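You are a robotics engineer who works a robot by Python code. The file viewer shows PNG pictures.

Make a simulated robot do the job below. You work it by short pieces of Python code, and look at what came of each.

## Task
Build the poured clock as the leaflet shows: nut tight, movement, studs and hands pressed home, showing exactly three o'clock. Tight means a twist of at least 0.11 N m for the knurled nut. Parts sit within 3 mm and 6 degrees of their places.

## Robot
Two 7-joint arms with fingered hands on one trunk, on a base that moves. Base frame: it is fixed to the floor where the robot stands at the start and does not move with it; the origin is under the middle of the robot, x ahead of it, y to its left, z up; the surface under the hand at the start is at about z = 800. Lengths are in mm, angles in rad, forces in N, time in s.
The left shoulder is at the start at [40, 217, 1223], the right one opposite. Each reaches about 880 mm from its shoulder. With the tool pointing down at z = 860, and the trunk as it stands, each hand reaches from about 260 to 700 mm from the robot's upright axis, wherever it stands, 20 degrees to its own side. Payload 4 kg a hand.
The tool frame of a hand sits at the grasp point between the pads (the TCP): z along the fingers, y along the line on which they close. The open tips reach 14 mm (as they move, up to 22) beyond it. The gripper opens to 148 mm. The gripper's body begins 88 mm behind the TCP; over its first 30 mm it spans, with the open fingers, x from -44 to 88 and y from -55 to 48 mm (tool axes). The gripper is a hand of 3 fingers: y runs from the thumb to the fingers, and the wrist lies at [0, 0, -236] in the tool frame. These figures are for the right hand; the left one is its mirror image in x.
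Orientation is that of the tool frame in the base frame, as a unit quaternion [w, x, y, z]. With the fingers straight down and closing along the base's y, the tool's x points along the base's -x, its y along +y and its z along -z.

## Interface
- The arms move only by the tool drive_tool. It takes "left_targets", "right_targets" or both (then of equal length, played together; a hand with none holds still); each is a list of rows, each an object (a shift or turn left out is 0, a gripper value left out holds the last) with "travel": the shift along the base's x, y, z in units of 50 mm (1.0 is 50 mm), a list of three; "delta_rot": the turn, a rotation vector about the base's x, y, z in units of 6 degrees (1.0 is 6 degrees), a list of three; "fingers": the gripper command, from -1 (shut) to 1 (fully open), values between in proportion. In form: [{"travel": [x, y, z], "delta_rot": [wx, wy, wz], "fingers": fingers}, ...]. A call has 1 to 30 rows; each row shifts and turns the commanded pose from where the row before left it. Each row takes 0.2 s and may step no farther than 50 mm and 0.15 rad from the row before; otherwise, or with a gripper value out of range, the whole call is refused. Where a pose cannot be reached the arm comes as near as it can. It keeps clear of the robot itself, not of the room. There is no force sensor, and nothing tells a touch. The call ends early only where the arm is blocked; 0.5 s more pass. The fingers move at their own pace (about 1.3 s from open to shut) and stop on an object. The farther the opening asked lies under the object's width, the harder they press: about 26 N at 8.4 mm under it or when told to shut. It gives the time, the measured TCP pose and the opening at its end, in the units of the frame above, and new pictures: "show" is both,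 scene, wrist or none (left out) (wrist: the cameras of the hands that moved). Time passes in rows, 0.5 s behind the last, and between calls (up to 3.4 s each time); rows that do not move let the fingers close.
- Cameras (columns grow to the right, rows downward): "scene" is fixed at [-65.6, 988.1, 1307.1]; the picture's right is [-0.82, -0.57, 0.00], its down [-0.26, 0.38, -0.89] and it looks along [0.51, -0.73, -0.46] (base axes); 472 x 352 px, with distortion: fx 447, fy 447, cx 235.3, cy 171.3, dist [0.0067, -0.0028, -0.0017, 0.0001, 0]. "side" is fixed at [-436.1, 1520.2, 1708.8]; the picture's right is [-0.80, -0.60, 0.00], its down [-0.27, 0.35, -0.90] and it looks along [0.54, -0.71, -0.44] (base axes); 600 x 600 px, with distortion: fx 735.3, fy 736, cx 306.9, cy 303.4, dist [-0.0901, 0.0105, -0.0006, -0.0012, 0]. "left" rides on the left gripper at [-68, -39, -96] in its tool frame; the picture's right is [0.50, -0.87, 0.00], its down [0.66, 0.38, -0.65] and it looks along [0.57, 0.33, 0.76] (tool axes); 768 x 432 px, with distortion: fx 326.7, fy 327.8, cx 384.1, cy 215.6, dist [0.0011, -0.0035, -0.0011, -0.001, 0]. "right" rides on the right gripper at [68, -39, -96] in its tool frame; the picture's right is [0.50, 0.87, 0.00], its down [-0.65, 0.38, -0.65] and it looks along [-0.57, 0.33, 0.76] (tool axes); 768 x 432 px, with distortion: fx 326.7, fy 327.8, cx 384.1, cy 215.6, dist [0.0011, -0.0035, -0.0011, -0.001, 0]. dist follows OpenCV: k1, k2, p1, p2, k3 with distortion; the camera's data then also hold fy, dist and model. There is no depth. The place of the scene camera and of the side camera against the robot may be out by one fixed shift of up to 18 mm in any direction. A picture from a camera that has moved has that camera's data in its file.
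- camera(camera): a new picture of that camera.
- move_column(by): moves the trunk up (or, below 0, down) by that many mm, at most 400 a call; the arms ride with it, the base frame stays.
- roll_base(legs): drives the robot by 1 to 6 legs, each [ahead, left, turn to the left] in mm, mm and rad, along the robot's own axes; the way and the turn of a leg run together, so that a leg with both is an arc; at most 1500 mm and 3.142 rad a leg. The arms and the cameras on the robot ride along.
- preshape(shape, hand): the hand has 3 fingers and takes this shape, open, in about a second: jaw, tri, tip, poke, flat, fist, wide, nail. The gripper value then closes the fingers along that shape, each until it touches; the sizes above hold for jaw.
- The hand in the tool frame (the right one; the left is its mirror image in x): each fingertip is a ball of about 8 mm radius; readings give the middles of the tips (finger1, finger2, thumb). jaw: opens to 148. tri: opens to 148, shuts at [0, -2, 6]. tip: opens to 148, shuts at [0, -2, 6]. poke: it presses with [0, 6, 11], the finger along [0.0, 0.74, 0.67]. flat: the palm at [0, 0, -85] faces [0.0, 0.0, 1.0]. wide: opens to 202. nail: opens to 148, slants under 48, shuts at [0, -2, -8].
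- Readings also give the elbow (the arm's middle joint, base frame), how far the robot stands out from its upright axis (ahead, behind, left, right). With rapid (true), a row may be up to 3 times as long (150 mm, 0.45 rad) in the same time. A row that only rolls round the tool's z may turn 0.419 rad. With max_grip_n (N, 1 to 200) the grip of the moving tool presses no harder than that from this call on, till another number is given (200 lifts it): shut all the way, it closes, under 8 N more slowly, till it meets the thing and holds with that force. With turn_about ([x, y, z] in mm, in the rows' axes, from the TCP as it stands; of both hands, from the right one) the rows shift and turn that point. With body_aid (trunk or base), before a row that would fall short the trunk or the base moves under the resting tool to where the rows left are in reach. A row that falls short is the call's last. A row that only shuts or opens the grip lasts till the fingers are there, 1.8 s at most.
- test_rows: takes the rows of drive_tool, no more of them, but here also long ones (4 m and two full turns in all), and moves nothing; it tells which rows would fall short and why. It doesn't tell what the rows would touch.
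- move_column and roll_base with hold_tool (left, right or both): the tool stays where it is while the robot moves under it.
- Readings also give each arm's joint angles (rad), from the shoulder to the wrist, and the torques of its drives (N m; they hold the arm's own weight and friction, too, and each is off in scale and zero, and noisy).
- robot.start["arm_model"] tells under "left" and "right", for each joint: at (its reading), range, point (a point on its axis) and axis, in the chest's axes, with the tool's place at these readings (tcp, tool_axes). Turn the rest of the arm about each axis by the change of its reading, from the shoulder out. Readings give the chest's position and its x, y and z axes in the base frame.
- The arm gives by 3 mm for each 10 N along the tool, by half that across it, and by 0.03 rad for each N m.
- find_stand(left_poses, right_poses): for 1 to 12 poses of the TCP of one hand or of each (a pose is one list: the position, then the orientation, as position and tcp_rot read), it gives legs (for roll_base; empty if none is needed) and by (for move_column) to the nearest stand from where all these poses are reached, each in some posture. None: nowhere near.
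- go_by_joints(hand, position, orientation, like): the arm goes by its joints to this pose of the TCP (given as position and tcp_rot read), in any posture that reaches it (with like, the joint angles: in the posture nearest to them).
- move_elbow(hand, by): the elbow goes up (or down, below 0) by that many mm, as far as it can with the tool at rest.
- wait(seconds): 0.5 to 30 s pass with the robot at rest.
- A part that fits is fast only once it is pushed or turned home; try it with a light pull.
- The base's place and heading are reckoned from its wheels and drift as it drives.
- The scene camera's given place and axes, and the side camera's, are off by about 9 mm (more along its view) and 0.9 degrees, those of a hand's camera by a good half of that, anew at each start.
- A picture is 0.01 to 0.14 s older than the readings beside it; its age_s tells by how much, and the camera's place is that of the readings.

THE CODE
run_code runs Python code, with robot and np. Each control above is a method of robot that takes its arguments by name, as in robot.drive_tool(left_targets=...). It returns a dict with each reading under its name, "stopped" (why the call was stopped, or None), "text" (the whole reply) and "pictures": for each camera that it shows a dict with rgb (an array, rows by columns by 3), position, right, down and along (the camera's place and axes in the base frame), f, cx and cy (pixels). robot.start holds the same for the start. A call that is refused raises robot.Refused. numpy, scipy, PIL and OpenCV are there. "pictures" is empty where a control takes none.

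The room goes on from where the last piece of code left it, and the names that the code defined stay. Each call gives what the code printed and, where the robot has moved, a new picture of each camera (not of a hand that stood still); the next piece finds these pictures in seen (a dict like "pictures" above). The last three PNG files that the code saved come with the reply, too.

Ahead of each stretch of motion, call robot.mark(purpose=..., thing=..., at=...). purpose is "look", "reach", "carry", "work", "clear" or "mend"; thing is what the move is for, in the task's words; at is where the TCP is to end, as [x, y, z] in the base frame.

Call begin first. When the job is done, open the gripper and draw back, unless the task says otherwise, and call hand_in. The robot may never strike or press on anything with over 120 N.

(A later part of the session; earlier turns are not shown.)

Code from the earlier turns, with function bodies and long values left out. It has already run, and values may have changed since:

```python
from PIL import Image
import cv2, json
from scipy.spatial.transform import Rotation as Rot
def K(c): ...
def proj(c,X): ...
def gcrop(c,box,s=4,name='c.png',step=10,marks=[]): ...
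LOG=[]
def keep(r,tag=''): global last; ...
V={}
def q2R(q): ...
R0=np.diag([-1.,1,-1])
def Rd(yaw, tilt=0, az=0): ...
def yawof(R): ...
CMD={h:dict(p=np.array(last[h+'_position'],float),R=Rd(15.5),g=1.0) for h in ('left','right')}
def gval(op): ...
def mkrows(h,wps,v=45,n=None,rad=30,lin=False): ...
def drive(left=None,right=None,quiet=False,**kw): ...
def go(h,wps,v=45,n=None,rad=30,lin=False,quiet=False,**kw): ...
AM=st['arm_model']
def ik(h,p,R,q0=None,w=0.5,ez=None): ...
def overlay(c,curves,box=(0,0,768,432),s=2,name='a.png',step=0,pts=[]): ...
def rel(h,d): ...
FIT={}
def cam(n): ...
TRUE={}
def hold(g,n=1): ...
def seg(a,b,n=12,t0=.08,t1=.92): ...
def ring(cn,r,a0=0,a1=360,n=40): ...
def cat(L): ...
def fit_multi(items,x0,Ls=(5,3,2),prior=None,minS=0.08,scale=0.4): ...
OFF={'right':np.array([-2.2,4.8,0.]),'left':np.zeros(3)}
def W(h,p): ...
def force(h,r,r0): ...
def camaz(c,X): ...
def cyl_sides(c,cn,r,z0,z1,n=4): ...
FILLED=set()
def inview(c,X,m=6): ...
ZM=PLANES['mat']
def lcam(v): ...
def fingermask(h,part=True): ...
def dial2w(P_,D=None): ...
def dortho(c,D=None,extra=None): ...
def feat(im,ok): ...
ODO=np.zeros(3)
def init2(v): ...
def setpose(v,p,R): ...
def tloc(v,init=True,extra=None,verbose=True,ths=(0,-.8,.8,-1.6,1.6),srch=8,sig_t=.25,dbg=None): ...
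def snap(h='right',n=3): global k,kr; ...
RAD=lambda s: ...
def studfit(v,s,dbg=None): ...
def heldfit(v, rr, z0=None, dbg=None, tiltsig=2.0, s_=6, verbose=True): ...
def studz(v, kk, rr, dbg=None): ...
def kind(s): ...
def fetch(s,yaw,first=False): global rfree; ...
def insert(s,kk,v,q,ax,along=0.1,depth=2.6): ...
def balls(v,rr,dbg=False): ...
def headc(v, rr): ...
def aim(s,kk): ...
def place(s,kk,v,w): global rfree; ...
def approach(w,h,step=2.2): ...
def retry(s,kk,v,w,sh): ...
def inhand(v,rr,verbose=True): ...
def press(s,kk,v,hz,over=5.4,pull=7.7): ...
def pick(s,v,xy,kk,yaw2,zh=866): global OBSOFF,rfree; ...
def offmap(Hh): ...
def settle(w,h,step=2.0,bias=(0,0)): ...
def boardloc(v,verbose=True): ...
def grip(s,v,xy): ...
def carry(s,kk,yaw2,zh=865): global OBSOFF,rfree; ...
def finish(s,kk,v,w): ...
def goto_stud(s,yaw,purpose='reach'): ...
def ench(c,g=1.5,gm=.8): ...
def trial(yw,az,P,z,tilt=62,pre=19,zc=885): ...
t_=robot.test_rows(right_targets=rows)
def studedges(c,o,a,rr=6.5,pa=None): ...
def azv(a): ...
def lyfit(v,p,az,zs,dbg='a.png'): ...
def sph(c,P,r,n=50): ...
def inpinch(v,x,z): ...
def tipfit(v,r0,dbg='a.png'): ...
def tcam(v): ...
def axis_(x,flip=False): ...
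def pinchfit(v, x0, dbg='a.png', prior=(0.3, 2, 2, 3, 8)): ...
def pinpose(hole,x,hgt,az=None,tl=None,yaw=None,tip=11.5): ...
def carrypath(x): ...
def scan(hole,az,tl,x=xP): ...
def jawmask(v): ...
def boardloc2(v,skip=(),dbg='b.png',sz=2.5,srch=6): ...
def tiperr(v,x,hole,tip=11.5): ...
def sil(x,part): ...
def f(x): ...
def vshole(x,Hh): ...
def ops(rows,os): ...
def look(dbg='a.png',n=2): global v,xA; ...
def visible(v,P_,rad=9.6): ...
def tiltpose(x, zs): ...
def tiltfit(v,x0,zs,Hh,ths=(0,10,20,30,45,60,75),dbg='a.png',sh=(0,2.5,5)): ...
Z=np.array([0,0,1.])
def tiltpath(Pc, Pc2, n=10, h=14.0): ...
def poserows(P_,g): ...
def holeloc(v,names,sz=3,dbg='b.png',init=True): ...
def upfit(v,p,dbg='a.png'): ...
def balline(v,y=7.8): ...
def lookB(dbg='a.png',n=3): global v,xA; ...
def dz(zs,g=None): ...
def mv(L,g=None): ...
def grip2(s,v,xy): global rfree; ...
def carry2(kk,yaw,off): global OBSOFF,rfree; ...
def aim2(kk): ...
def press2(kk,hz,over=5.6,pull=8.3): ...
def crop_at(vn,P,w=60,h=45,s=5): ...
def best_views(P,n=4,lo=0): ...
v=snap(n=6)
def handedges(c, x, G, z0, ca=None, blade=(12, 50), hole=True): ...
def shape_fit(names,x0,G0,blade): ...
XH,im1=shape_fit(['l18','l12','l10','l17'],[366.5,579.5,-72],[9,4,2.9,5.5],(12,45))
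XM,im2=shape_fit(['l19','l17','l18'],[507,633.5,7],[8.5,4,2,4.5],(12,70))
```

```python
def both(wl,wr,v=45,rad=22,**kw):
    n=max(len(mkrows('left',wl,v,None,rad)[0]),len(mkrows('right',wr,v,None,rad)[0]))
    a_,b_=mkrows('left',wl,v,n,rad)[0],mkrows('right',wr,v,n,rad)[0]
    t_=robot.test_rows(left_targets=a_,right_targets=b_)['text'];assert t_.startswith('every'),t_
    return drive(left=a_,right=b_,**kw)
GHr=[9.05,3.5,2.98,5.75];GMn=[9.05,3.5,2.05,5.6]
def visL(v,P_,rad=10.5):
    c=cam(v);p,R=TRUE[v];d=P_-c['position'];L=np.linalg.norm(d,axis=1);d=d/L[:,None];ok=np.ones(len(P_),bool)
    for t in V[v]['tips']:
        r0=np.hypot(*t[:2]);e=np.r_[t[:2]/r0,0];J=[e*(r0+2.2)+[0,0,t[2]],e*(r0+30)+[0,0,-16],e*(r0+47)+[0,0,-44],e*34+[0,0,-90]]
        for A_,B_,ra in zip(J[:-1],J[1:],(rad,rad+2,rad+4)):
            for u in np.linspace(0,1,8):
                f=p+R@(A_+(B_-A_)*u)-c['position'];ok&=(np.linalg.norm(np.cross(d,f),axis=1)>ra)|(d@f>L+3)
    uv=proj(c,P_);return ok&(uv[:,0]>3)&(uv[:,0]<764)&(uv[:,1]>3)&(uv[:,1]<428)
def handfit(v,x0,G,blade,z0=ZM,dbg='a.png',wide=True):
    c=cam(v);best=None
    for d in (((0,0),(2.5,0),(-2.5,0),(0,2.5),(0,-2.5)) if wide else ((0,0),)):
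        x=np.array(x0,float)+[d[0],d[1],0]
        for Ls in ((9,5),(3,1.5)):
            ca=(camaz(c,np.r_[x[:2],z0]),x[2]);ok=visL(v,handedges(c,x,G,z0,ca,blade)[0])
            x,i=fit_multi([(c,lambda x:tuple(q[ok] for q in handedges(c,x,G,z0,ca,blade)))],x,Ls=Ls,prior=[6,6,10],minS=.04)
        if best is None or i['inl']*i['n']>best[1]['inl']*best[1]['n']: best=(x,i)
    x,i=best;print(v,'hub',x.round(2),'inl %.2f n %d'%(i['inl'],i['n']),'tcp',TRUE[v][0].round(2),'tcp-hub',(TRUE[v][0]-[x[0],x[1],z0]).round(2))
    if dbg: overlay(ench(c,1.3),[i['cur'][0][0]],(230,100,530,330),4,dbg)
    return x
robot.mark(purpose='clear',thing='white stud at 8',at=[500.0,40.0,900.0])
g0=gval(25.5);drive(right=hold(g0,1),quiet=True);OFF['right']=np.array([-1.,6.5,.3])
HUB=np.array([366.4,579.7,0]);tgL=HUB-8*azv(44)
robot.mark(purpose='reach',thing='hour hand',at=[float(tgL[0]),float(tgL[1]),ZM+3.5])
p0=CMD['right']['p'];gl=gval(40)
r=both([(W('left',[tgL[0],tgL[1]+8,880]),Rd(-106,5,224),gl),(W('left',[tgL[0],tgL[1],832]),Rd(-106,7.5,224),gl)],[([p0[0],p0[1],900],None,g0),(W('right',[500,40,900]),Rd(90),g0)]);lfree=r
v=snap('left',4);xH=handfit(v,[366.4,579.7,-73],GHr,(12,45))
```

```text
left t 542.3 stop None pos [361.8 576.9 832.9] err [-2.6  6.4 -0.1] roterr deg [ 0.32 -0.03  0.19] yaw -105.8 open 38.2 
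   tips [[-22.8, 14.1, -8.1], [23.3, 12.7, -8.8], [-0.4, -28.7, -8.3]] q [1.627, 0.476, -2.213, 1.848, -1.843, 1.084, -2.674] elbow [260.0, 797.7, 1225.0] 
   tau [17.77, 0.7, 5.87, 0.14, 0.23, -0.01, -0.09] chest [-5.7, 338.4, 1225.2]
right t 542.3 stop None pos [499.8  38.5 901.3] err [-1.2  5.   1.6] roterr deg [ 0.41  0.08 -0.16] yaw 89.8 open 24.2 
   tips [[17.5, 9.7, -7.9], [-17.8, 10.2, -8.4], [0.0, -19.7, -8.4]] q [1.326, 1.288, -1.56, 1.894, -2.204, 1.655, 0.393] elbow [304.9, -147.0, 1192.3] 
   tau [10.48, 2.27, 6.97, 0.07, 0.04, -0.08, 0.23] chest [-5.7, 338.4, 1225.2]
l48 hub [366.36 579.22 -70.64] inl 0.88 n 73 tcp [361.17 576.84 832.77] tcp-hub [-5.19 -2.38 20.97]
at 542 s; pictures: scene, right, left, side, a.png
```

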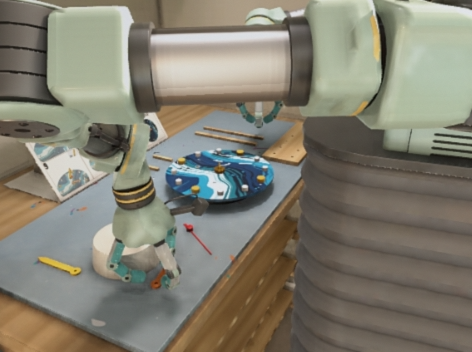

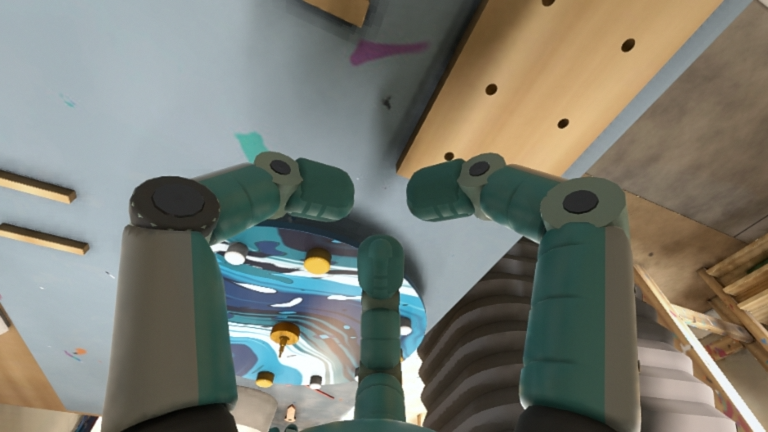

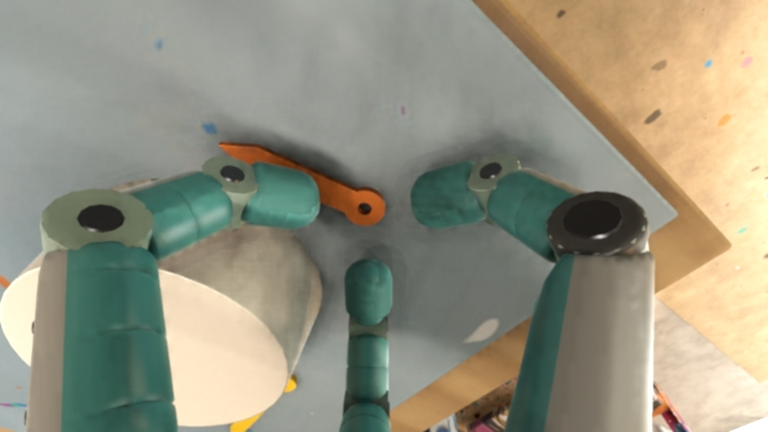

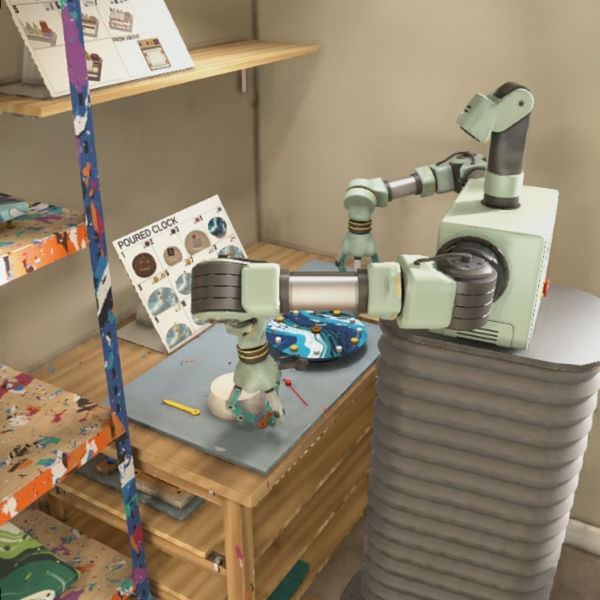

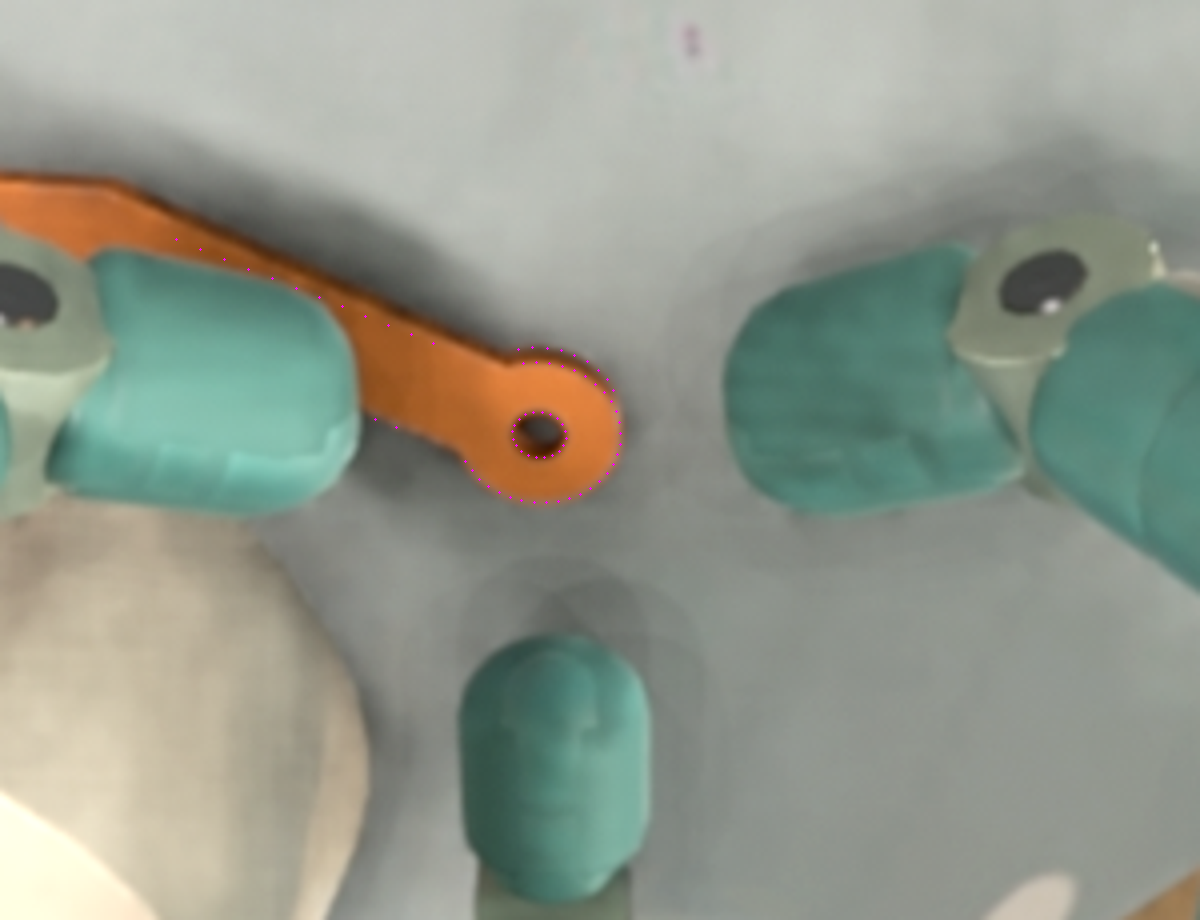

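```python
a=azv(224);d=-1.9*azv(134);Dz=815.7-TRUE[v][0][2]
robot.mark(purpose='work',thing='hour hand: draw it clear of the tub',at=[*map(float,(TRUE[v][0]+40*a)[:2]),815.7])
rows=mv([d*.5+Dz*.2*Z,d*.5+Dz*.35*Z,Dz*.3*Z,Dz*.15*Z,2*a,4*a,6*a,6*a],gl)
r=drive(left=rows);print('F',force('left',r,lfree))
v=snap('left',2);xH=handfit(v,[366.4+12*a[0],579.2+12*a[1],-60],GHr,(12,45))
```

```text
left t 544.4 stop None pos [352.4 563.  815.9] err [-0.4  6.3 -0. ] roterr deg [ 0.23 -0.1   0.19] yaw -105.8 open 38.2 
   tips [[-22.8, 14.1, -8.1], [23.3, 12.7, -8.8], [-0.4, -28.7, -8.3]] q [1.587, 0.45, -2.22, 1.868, -1.904, 1.061, -2.588] elbow [266.1, 789.1, 1209.8] 
   tau [16.54, -0.24, 5.93, 0.82, 0.09, -0.09, -0.01] chest [-5.9, 338.2, 1225.2]
F [ 0.  -1.1 -2. ]
l49 hub [358.6  573.36 -63.99] inl 0.94 n 66 tcp [351.58 562.74 815.23] tcp-hub [ -7.01 -10.62   3.43]
at 544 s; pictures: scene, left, side, a.png
```

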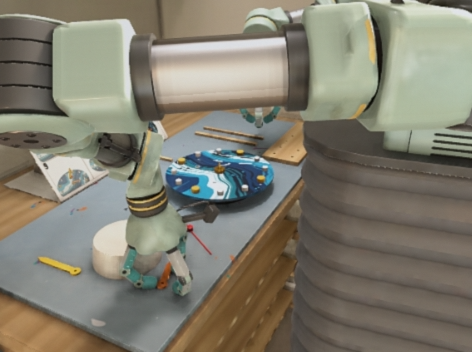

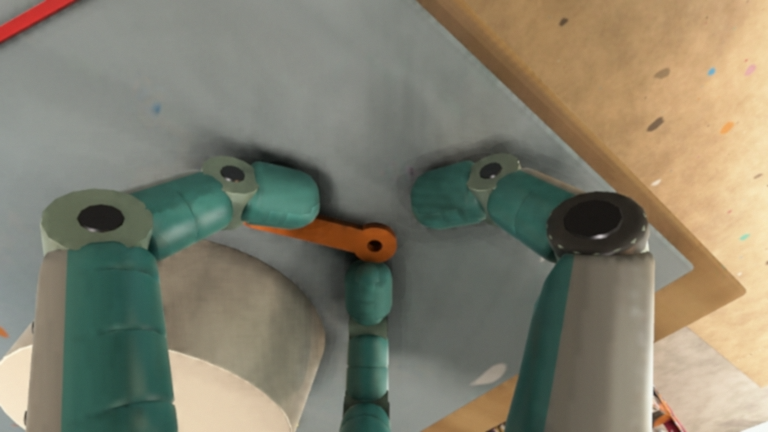

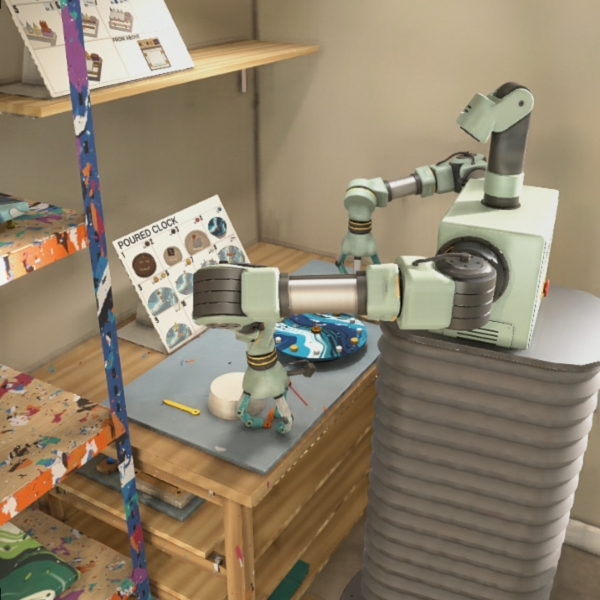

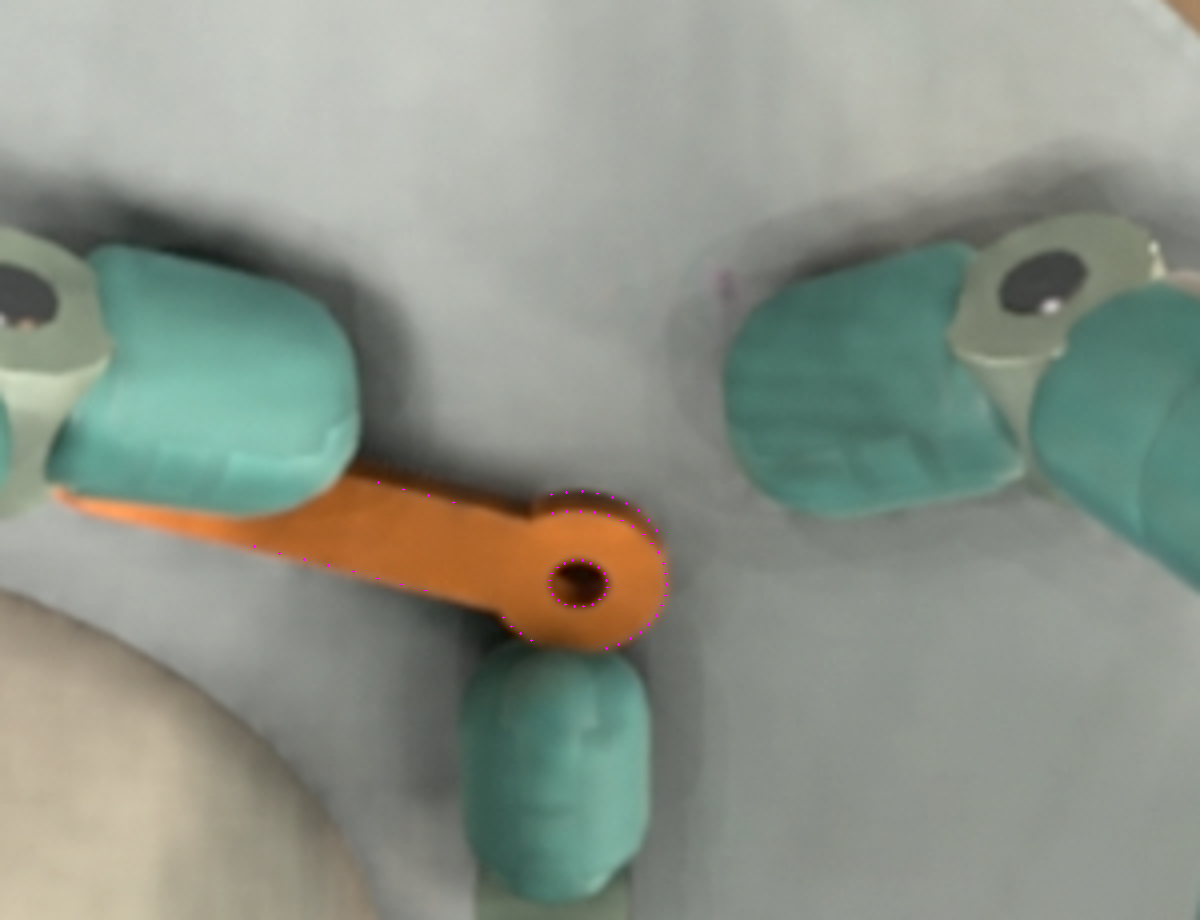

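```python
a=azv(215)
r=drive(left=mv([4*a,7*a,8*a,7*a,4*a],gl),quiet=True)
v=snap('left',2);xH=handfit(v,[358.6+30*a[0],573.4+30*a[1],-36],GHr,(12,45),dbg='b.png')
OFF['left']=TRUE[v][0]-CMD['left']['p'];gl=gval(31)
tb=np.array([462,553])-xH[:2];print('tub',np.hypot(*tb),np.degrees(np.arctan2(tb[1],tb[0])))
assert np.hypot(*tb)>124
robot.mark(purpose='reach',thing='hour hand',at=[float(xH[0]),float(xH[1]),ZM])
wps=[(rel('left',[2,2,6]),None,gval(40)),(W('left',[xH[0],xH[1],ZM+8]),Rd(xH[2]-90),gl)]
r=go('left',wps,v=25,rad=4);lfree=r
v=snap('left',4);xH=handfit(v,xH,GHr,(12,45))
```

```text
l50 hub [336.65 555.54 -34.68] inl 0.90 n 82 tcp [326.56 545.7  816.11] tcp-hub [-10.09  -9.85   4.31]
tub 125.37540119449058 -1.1630181643305735
left t 547.4 stop None pos [337.6 556.5 819.3] err [-0.7  7.2 -0.3] roterr deg [-0.05 -0.15  0.37] yaw -124.3 open 31.1 
   tips [[-20.0, 11.1, -9.2], [19.9, 12.6, -8.9], [0.3, -22.8, -8.7]] q [1.646, 0.386, -2.309, 2.014, -2.131, 1.047, -2.595] elbow [280.6, 770.1, 1229.5] 
   tau [16.95, -0.29, 5.1, 0.81, 0.05, -0.17, -0.08] chest [-5.9, 338.2, 1225.2]
l51 hub [335.58 554.6  -33.79] inl 0.94 n 77 tcp [336.93 555.44 819.4 ] tcp-hub [1.35 0.85 7.6 ]
at 547 s; pictures: scene, left, side, b.png, a.png
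```

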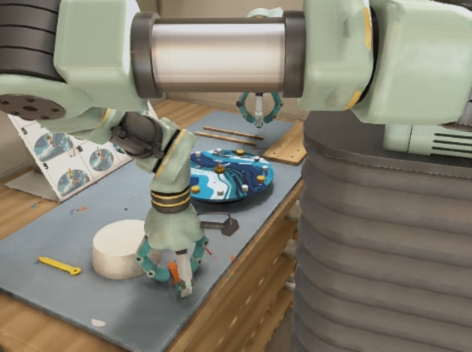

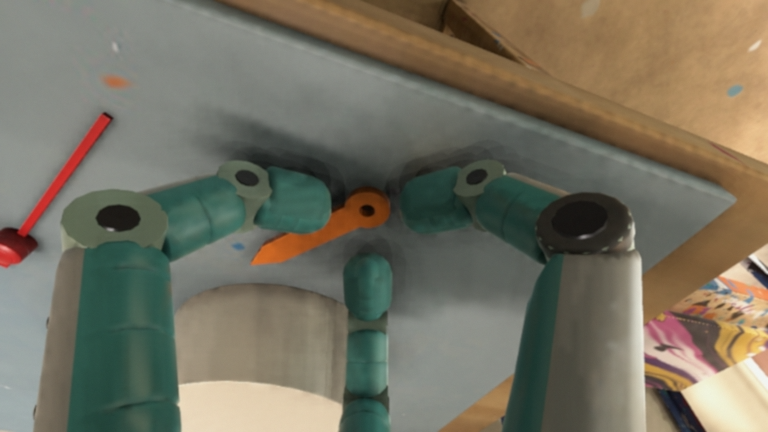

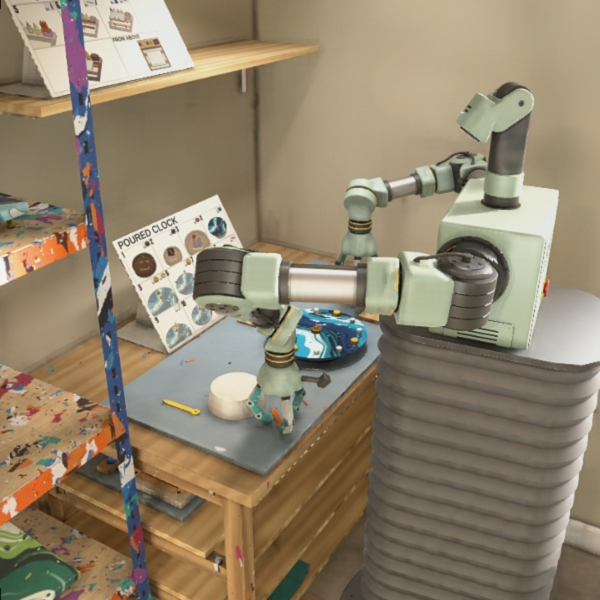

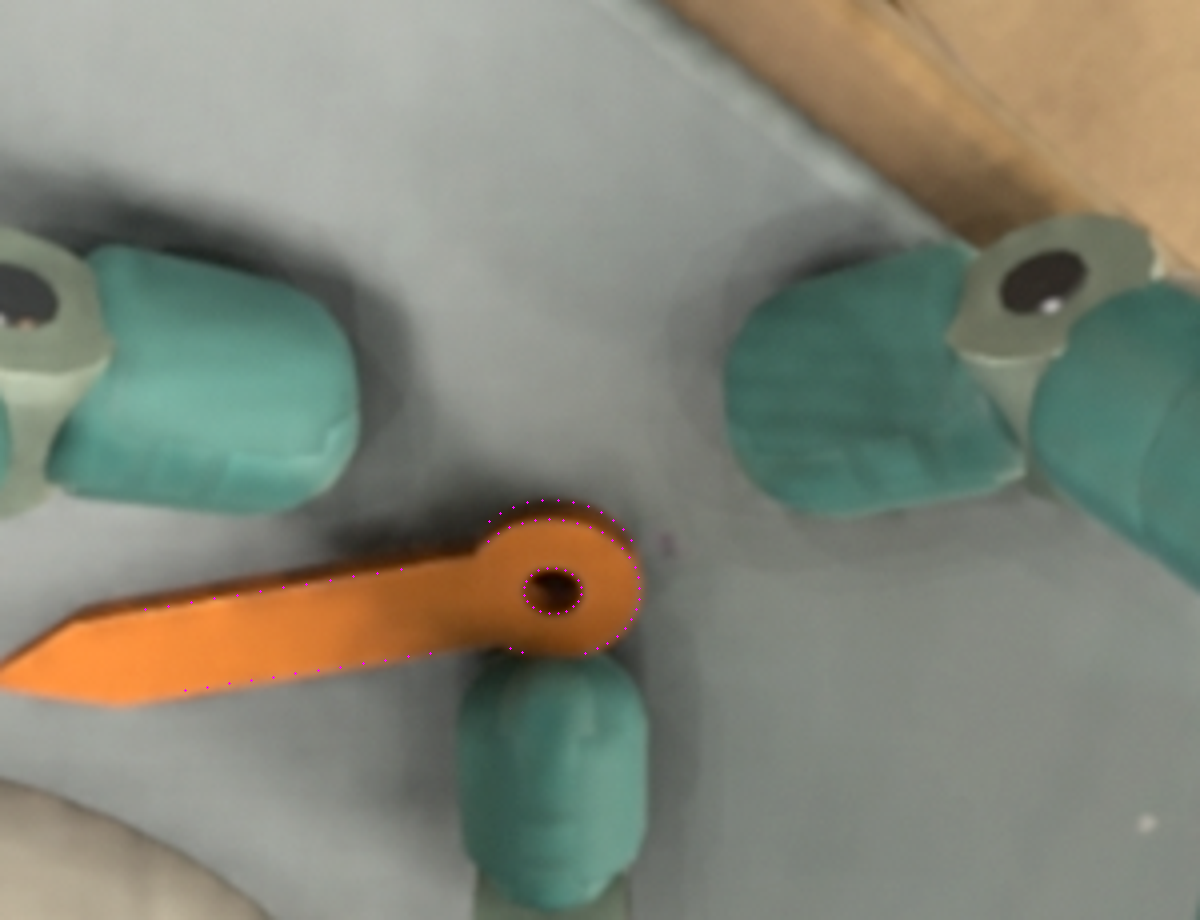

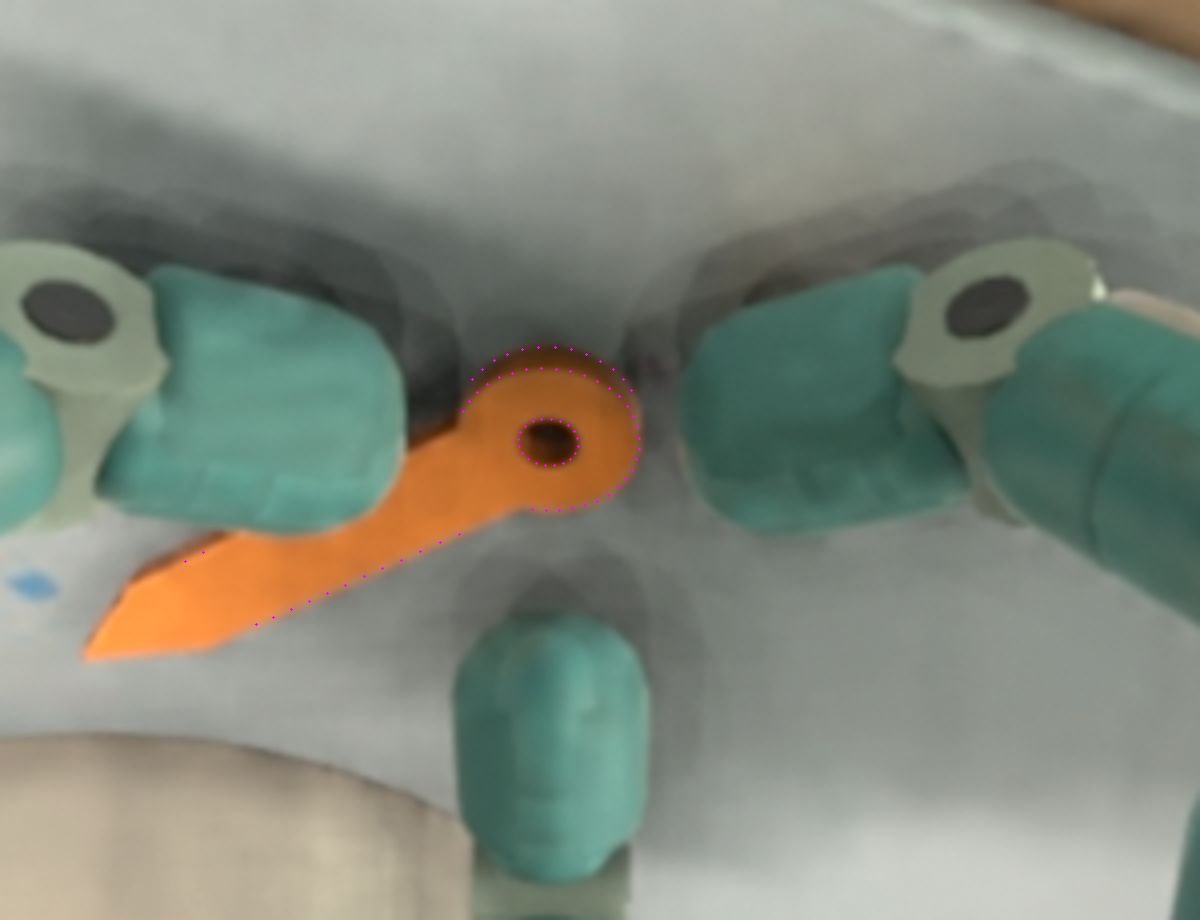

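```python
d=np.array([xH[0],xH[1],ZM-.6])-TRUE[v][0]
r=drive(left=mv([(d[0]*.5,d[1]*.5,d[2]*.3),(d[0]*.5,d[1]*.5,d[2]*.4),(0,0,d[2]*.3)],gl),quiet=True);print('F',force('left',r,lfree))
v=snap('left',2);xH=handfit(v,xH,GHr,(12,45),dbg=None,wide=False);e=xH[:2]-TRUE[v][0][:2];e=e*(np.hypot(*e)>.8)
GL=gval(11)
r=drive(left=ops(mv([(e[0]*.8,e[1]*.8,0),0*Z,0*Z,0*Z,0*Z]),(26,21,11,11,11)),max_grip_n=6);print('F',force('left',r,lfree))
def inhub(v,G,blade,x0,dbg='a.png',prior=(.6,.6,2,6,3,3)):
    # part in the level hand frame: x, y, z of the hub's underside, blade azimuth, pitch (tip down), roll
    c=lcam(v);x0=np.array(x0,float);ca=(camaz(c,np.zeros(3)),x0[3]);p,R=TRUE[v];Q=R@R0.T
    def m0(x):
        cc=dict(c);P_,T_=handedges(c,[0,0,x[3]],G,0.,ca,blade);M_=Rot.from_rotvec(np.radians(x[4])*azv(x[3]+90)+np.radians(x[5])*azv(x[3])).as_matrix();return P_@M_.T+x[:3],T_@M_.T
    x=x0.copy()
    for Ls in ((6,4),(2.5,1.5)):
        ok=visL(v,m0(x)[0]@Q.T+p,9.3);xs=x.copy()
        x,i=fit_multi([(c,lambda x:tuple(q[ok] for q in m0(x)))],xs,Ls=Ls,prior=list(prior),minS=.04)
    print(v,'in hand',x.round(2),'sd',i['sd'].round(2),'inl %.2f n %d'%(i['inl'],i['n']),'open',last[V[v]['hand']+'_opening'])
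    if dbg: overlay(ench(c,1.4),[i['cur'][0][0]],(240,150,460,300),5,dbg)
    return x
v=snap('left',2);xI=inhub(v,GHr,(14,48),[0,0,0,90,0,0],'b.png');print(TRUE[v][0])
robot.mark(purpose='carry',thing='hour hand',at=[481.,242.,858.])
r=drive(left=dz([3,6,8],GL));v=snap('left',3);xI=inhub(v,GHr,(14,48),xI)
```

```text
F [ 0.3 -0.2 -2.8]
l52 hub [337.25 554.78 -34.3 ] inl 0.72 n 87 tcp [335.47 554.92 812.55] tcp-hub [-1.78  0.13  0.75]
left t 550.2 stop None pos [337.3 554.2 813. ] err [-1.1  5.8  1.6] roterr deg [-0.15 -0.21  0.11] yaw -124.6 open 15.0 
   tips [[-12.9, 6.4, -8.8], [13.3, 7.6, -9.2], [-0.3, -15.4, -9.1]] q [1.628, 0.379, -2.314, 2.004, -2.147, 1.042, -2.587] elbow [277.8, 767.4, 1222.2] 
   tau [16.21, 0.32, 4.94, 0.75, 0.09, -0.08, -0.04] chest [-6.0, 338.1, 1225.2]
F [-0.2  0.3 -0.8]
l53 in hand [ 0.35 -0.58  1.15 89.91  1.06 -0.75] sd [0.52 0.38 0.68 1.15 1.52 0.97] inl 0.77 n 65 open 15.0
[336.74581982 554.52210707 812.16523957]
left t 551.2 stop None pos [339.  553.5 827. ] err [ 0.6  5.1 -1.4] roterr deg [-0.15 -0.21  0.11] yaw -124.6 open 14.7 
   tips [[-13.3, 5.0, -9.1], [13.3, 7.6, -9.2], [-0.3, -15.4, -9.1]] q [1.665, 0.387, -2.304, 2.03, -2.119, 1.056, -2.599] elbow [277.7, 774.4, 1237.8] 
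   tau [17.03, 0.49, 5.56, 0.73, 0.15, 0.0, -0.1] chest [-5.9, 338.1, 1225.2]
l54 in hand [ 0.17 -0.41  0.54 88.29 -1.02 -0.9 ] sd [0.5  0.31 0.65 1.36 1.73 1.1 ] inl 0.75 n 63 open 14.7
at 551 s; pictures: scene, left, side, b.png, a.png
```

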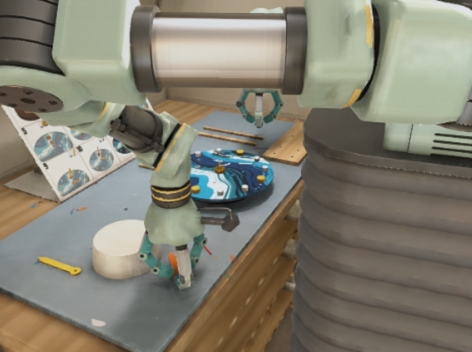

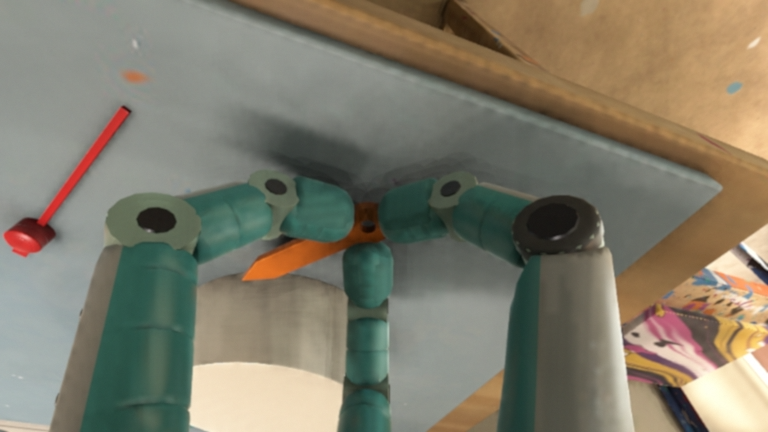

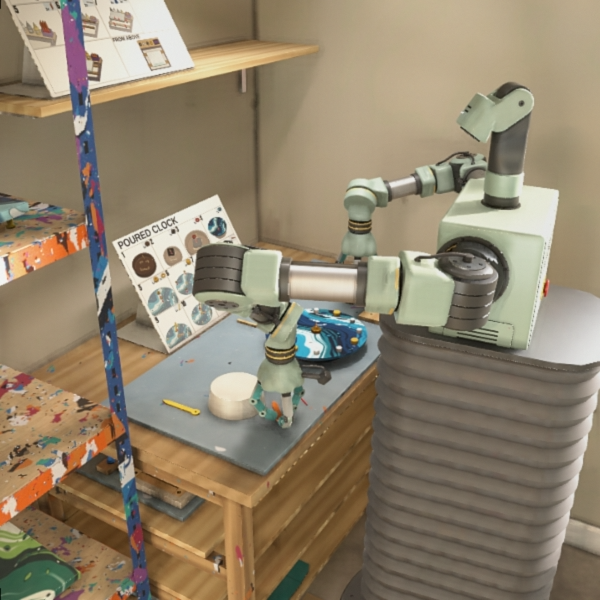

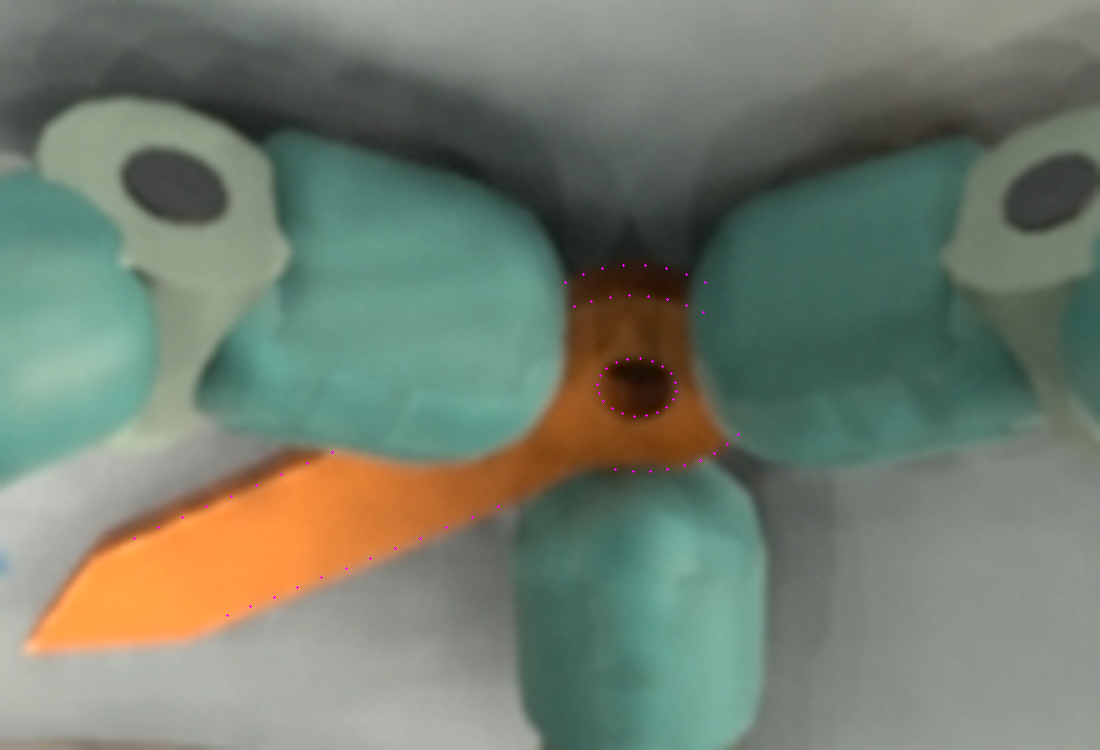

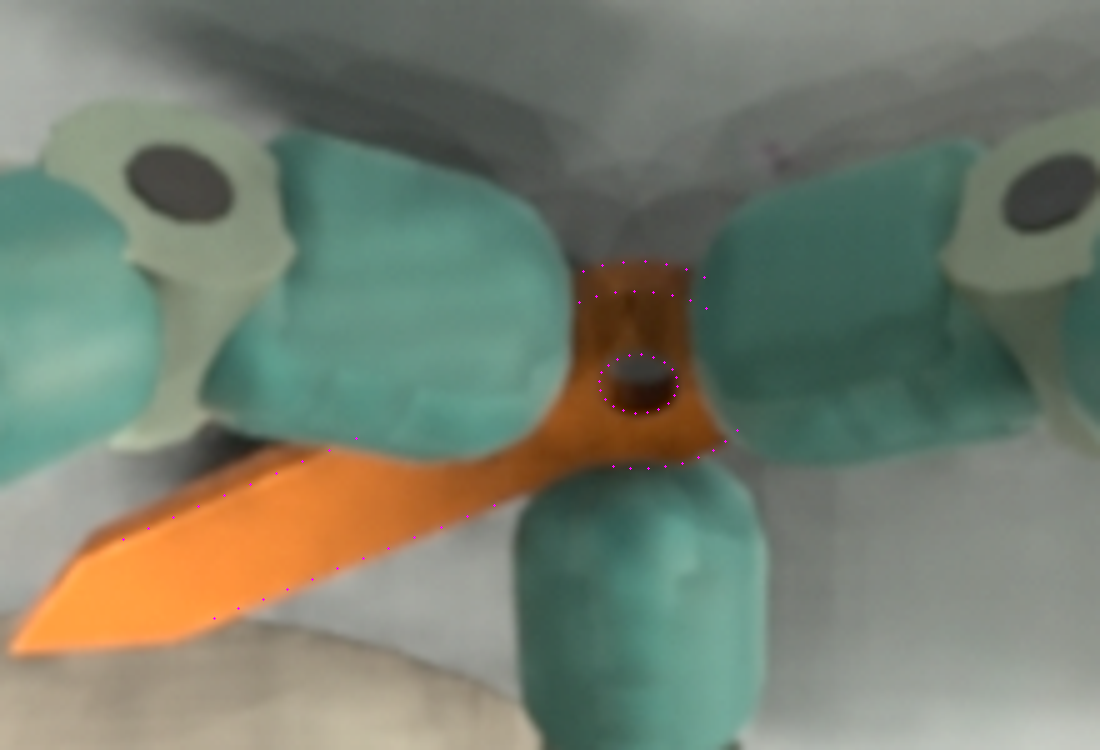

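```python
names=['r141','r181','r183','r186','r189','r194','r201','r151','r160','r142']
def crop2(vn,P,w=28,h=28,s=9,cur=None):
    c=cam(vn);u=proj(c,np.array(P,float))[0].astype(int);u=np.clip(u,[w,h],[768-w,432-h]);box=(u[0]-w,u[1]-h,u[0]+w,u[1]+h)
    im=overlay(ench(c,1.3),[cur] if cur is not None else [],box,s,None);cv2.putText(im,vn,(5,15),0,.5,(255,255,255),1);return im
SH=np.array([481.06,241.7])
def shaftedges(c,x):
    # x: axis x,y; radii of the three steps; top height
    L=[]
    for r_,z0,z1 in ((x[2],858.5,863),(x[3],865,869),(x[4],871,873.6)): L.append(cyl_sides(c,x[:2],r_,z0,z1,5))
    az=camaz(c,np.r_[x[:2],870]);L.append(ring((x[0],x[1],x[5]),x[4]-.15,az+110,az+250,6));return cat(L)
for n_ in names: tloc(n_,extra=jawmask(n_) if V[n_]['tips'][:,2].mean()>0 else None,verbose=False)
items=[(cam(n_),(lambda c:lambda x:shaftedges(c,x))(cam(n_))) for n_ in names]
X,i=fit_multi(items,[481.06,241.7,2.9,1.95,1.0,874.1],Ls=(3,2,1.5),prior=[2,2,.3,.3,.3,1],minS=.05);print(X.round(2),i['sd'].round(2),i['inl'])
ims=[crop2(n_,(481,241.7,865),cur=cu[0]) for n_,cu in zip(names,i['cur'])];Image.fromarray(np.vstack([np.hstack(ims[:3]),np.hstack(ims[3:6])])).save('a.png')
for n_ in names:
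    c=cam(n_);x,i2=fit_multi([(c,lambda x:shaftedges(c,np.r_[X[:2]+x[0]*azv(camaz(c,np.r_[X[:2],865])+90)[:2],X[2:]]))],[0.],Ls=(2,1.5),prior=[1],minS=.05);print(n_,'az %.0f side %.2f inl %.2f'%(camaz(c,np.r_[X[:2],865]),x[0],i2['inl']))
```

```text
[4.8094e+02 2.4274e+02 2.7800e+00 1.7700e+00 8.7000e-01 8.7486e+02] [0.02 0.02 0.03 0.02 0.03 0.05] 0.6861111111111111
r141 az 16 side -0.33 inl 0.47
r181 az 16 side -0.02 inl 0.78
r183 az 15 side -0.04 inl 0.86
r186 az -10 side 0.02 inl 0.75
r189 az -9 side 0.05 inl 0.69
r194 az 78 side -0.08 inl 0.69
r201 az 76 side -0.01 inl 0.75
r151 az 26 side 0.02 inl 0.89
r160 az 28 side -0.01 inl 0.75
r142 az 76 side 0.33 inl 0.81
at 551 s; pictures: a.png
```

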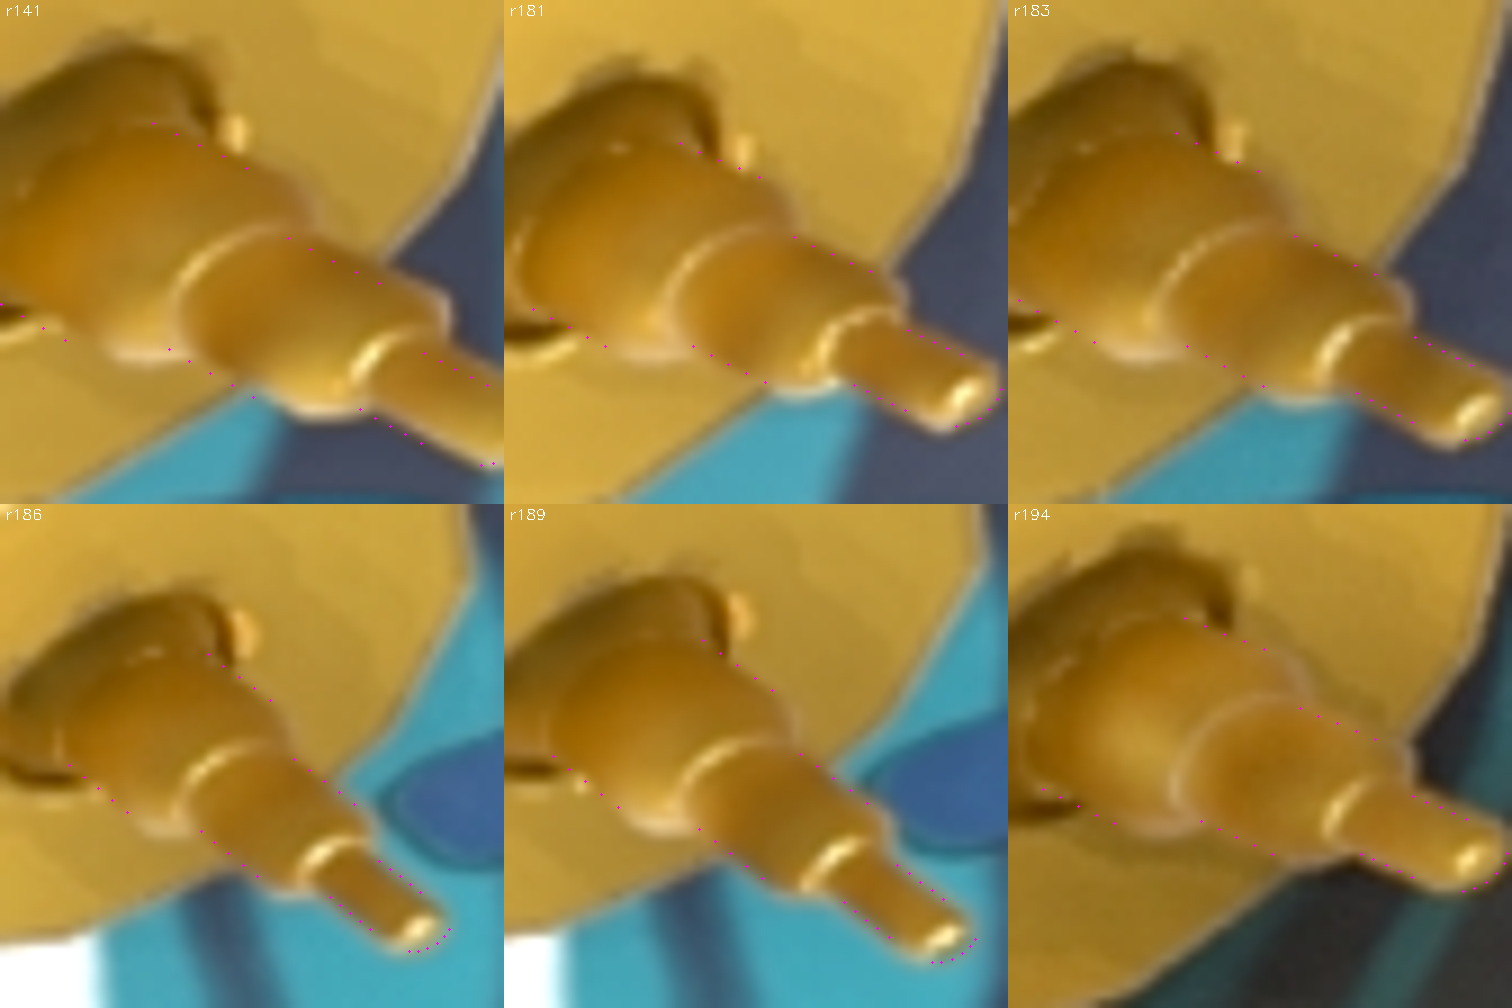

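```python
SH=np.array([480.95,242.5]);OFF['left']=np.array([-2.,6.5,0.]);p0=CMD['left']['p']
wps=[([p0[0],p0[1],890],None,GL),(W('left',[*SH,896]),Rd(-172),GL),(W('left',[*SH,885]),None,GL)]
rows,poses=mkrows('left',wps,42,None,20);q=np.array(last['left_joint angles'])
for p,R,g in poses: q,e,el=ik('left',p,R,q)
print(len(rows),q.round(2),e,el.round())
t_=robot.test_rows(left_targets=rows+dz([-15,-18],GL))['text'];print(t_[:200]);assert t_.startswith('every')
r=drive(left=rows);lfree=r
v=snap('left',3);tloc(v);xI=inhub(v,GHr,(14,48),xI,'b.png')
def shaftside(v,dbg='a.png',extra=None):
    c=cam(v);n=azv(camaz(c,np.r_[SH,865])+90);e=azv(camaz(c,np.r_[SH,865]));u=proj(c,np.r_[SH,868])[0].astype(int)
    cur=[proj(c,np.vstack([ring((*SH,z),r_,n=24)[0] for z,r_ in ((857.4,12.5),(863.5,2.8),(869.6,1.8),(874.4,.9))]))]+([] if extra is None else [extra])
    overlay(ench(c,1.6),cur,(u[0]-40,u[1]-45,u[0]+40,u[1]+45),11,dbg)
shaftside(v)
```

```text
12 [ 1.83 -0.4  -2.28  1.54 -1.74  0.78 -3.  ] 97.09941752154069 [ 324.  482. 1294.]
left hand would fall short: row 7, 8, 9, 10, 11 (row 7: joint 7 at its end (1 is at the shoulder); short by 29.0 mm and 0.07 rad; no clear posture reaches the last pose from here; it does with the bas
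Traceback (most recent call last):
  File "code233", line 6, in <module>
    t_=robot.test_rows(left_targets=rows+dz([-15,-18],GL))['text'];print(t_[:200]);assert t_.startswith('every')
                                                                                          ~~~~~~~~~~~~~^^^^^^^^^
AssertionError
at 551 s; pictures: scene, side
```

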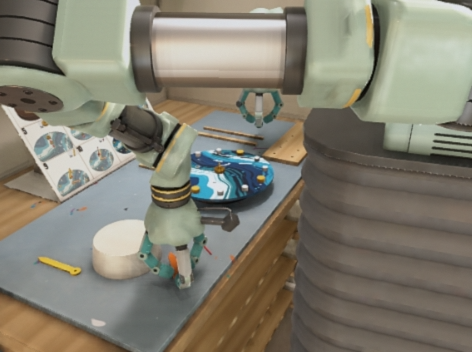

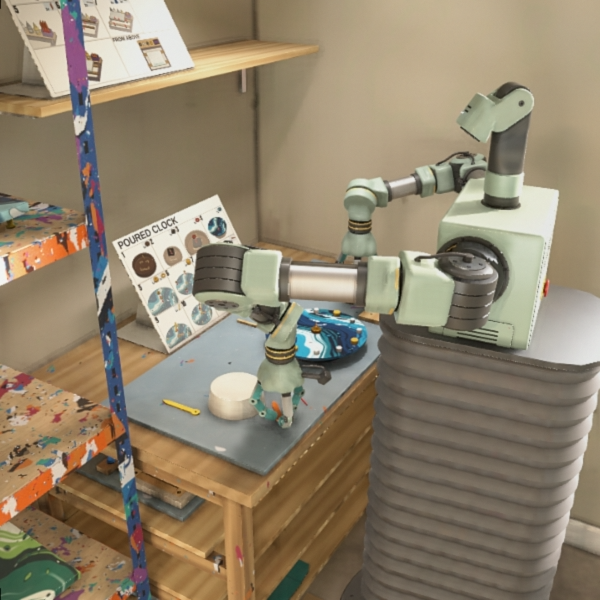

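```python
print(t_[:700]);prevb=None
for i,(t,r) in enumerate(LOG):
    b=r['robot x, y, heading']
    if prevb is None or np.abs(np.array(b)-prevb).max()>2: print(i,t,r['t'],b,r['chest position'],'L',r['left_position'],'R',r['right_position'],r['right_elbow'],r['left_elbow']);prevb=np.array(b)
for i in (45,46,58,59,60,61,75,76): r=LOG[i][1];print(i,r['left_position'],'yaw %.0f'%yawof(q2R(r['left_tcp_rot'])),r['left_joint angles'],r['left_elbow'],'| R',r['right_position'],r['right_elbow'])
print(AM['left']['range']);print(last['text'][-520:]);print(ODO)
```

```text
left hand would fall short: row 7, 8, 9, 10, 11 (row 7: joint 7 at its end (1 is at the shoulder); short by 29.0 mm and 0.07 rad; no clear posture reaches the last pose from here; it does with the base 100.0 mm ahead and 0.0 to the left; it does with the tool turned by [0.035, -0.262, 0.0] rad about the base axes; with body_aid the robot looks for a place from which the rows are in reach)
left fingertips at the last pose, as now bent (base frame): [[470.0, 234.0, 860.0], [496.0, 237.0, 860.0], [480.0, 257.0, 860.0]]
0 roll 1.9 [9.4, 218.6, 0.274] [15.9, 202.9, 1223.6] L [284.4, 570.8, 1135.0] R [393.0, 228.5, 1229.5] [254.5, 14.2, 1559.6] [100.9, 780.4, 1276.8]
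77 roll 173.5 [-6.4, 346.6, 0.273] [-5.8, 337.5, 1226.9] L [368.8, 640.6, 917.4] R [450.6, 68.8, 924.9] [308.0, -147.0, 1240.9] [214.3, 836.2, 1285.8]
45 [481.3, 243.2, 853.7] yaw 40 [1.236, -0.007, -1.532, 1.41, -2.51, 1.873, -0.328] [333.1, 496.8, 1107.4] | R [453.5, 69.1, 923.7] [413.9, -183.9, 1246.1]
46 [479.5, 243.7, 847.3] yaw 40 [1.225, -0.007, -1.538, 1.405, -2.513, 1.861, -0.326] [328.0, 492.5, 1102.0] | R [453.6, 69.0, 923.6] [413.9, -183.9, 1246.1]
58 [482.8, 241.2, 850.2] yaw -140 [1.206, -0.016, -1.489, 1.398, -2.573, 1.925, 2.775] [330.7, 493.1, 1095.5] | R [453.6, 69.0, 923.7] [414.2, -183.6, 1247.7]
59 [482.3, 241.4, 849.3] yaw 20 [1.496, -0.056, -1.932, 1.396, -1.99, 1.414, -0.428] [350.1, 483.1, 1186.7] | R [453.7, 69.1, 923.6] [413.2, -183.8, 1246.4]
60 [482.8, 241.3, 849.2] yaw -120 [1.607, -0.112, -2.107, 1.389, -1.758, 1.22, -2.82] [353.1, 469.2, 1223.1] | R [453.6, 69.2, 923.7] [413.2, -183.8, 1246.4]
61 [482.3, 241.8, 849.2] yaw -140 [1.206, -0.016, -1.494, 1.395, -2.562, 1.918, 2.777] [330.5, 492.1, 1096.9] | R [453.5, 69.1, 923.8] [414.3, -180.0, 1249.1]
75 [481.2, 242.2, 849.0] yaw -113 [1.614, -0.113, -2.114, 1.395, -1.751, 1.211, -2.686] [354.0, 466.8, 1222.3] | R [453.8, 69.8, 923.7] [413.9, -182.3, 1248.6]
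76 [385.7, 511.2, 916.8] yaw -71 [1.831, 0.656, -2.206, 2.0, -1.913, 1.225, -2.138] [223.0, 707.8, 1289.0] | R [453.6, 70.0, 923.8] [413.4, -181.1, 1251.7]
[[-1.15192, 2.96706], [-0.40143, 2.56563], [-2.56563, 2.56563], [0.03491, 2.51327], [-2.86234, 2.86234], [-2.86234, 2.86234], [-3.00197, 3.00197]]
 -8.4], [0.0, -19.7, -8.4]]
right_joint angles: [1.326, 1.286, -1.56, 1.894, -2.206, 1.655, 0.393]
right_joint torques: [10.2, 2.85, 6.91, 0.09, 0.02, -0.07, 0.23]
right_elbow: [304.9, -147.0, 1192.3]
left joints allow a turn about the tool's z of: [0.524, -6.283]
trunk travel left (down, up): [-394.0, 112.0]
robot x, y, heading: [-6.4, 346.3, 0.273]
stands out: [476.0, 277.0, 400.0, 634.0]
chest position: [-5.9, 338.1, 1225.2]
chest axes: [[0.9637, 0.267, 0.0022], [-0.267, 0.9637, 0.0066], [-0.0003, -0.0069, 1.0]]
[0. 0. 0.]
at 551 s; pictures: none, as the robot has not moved
```

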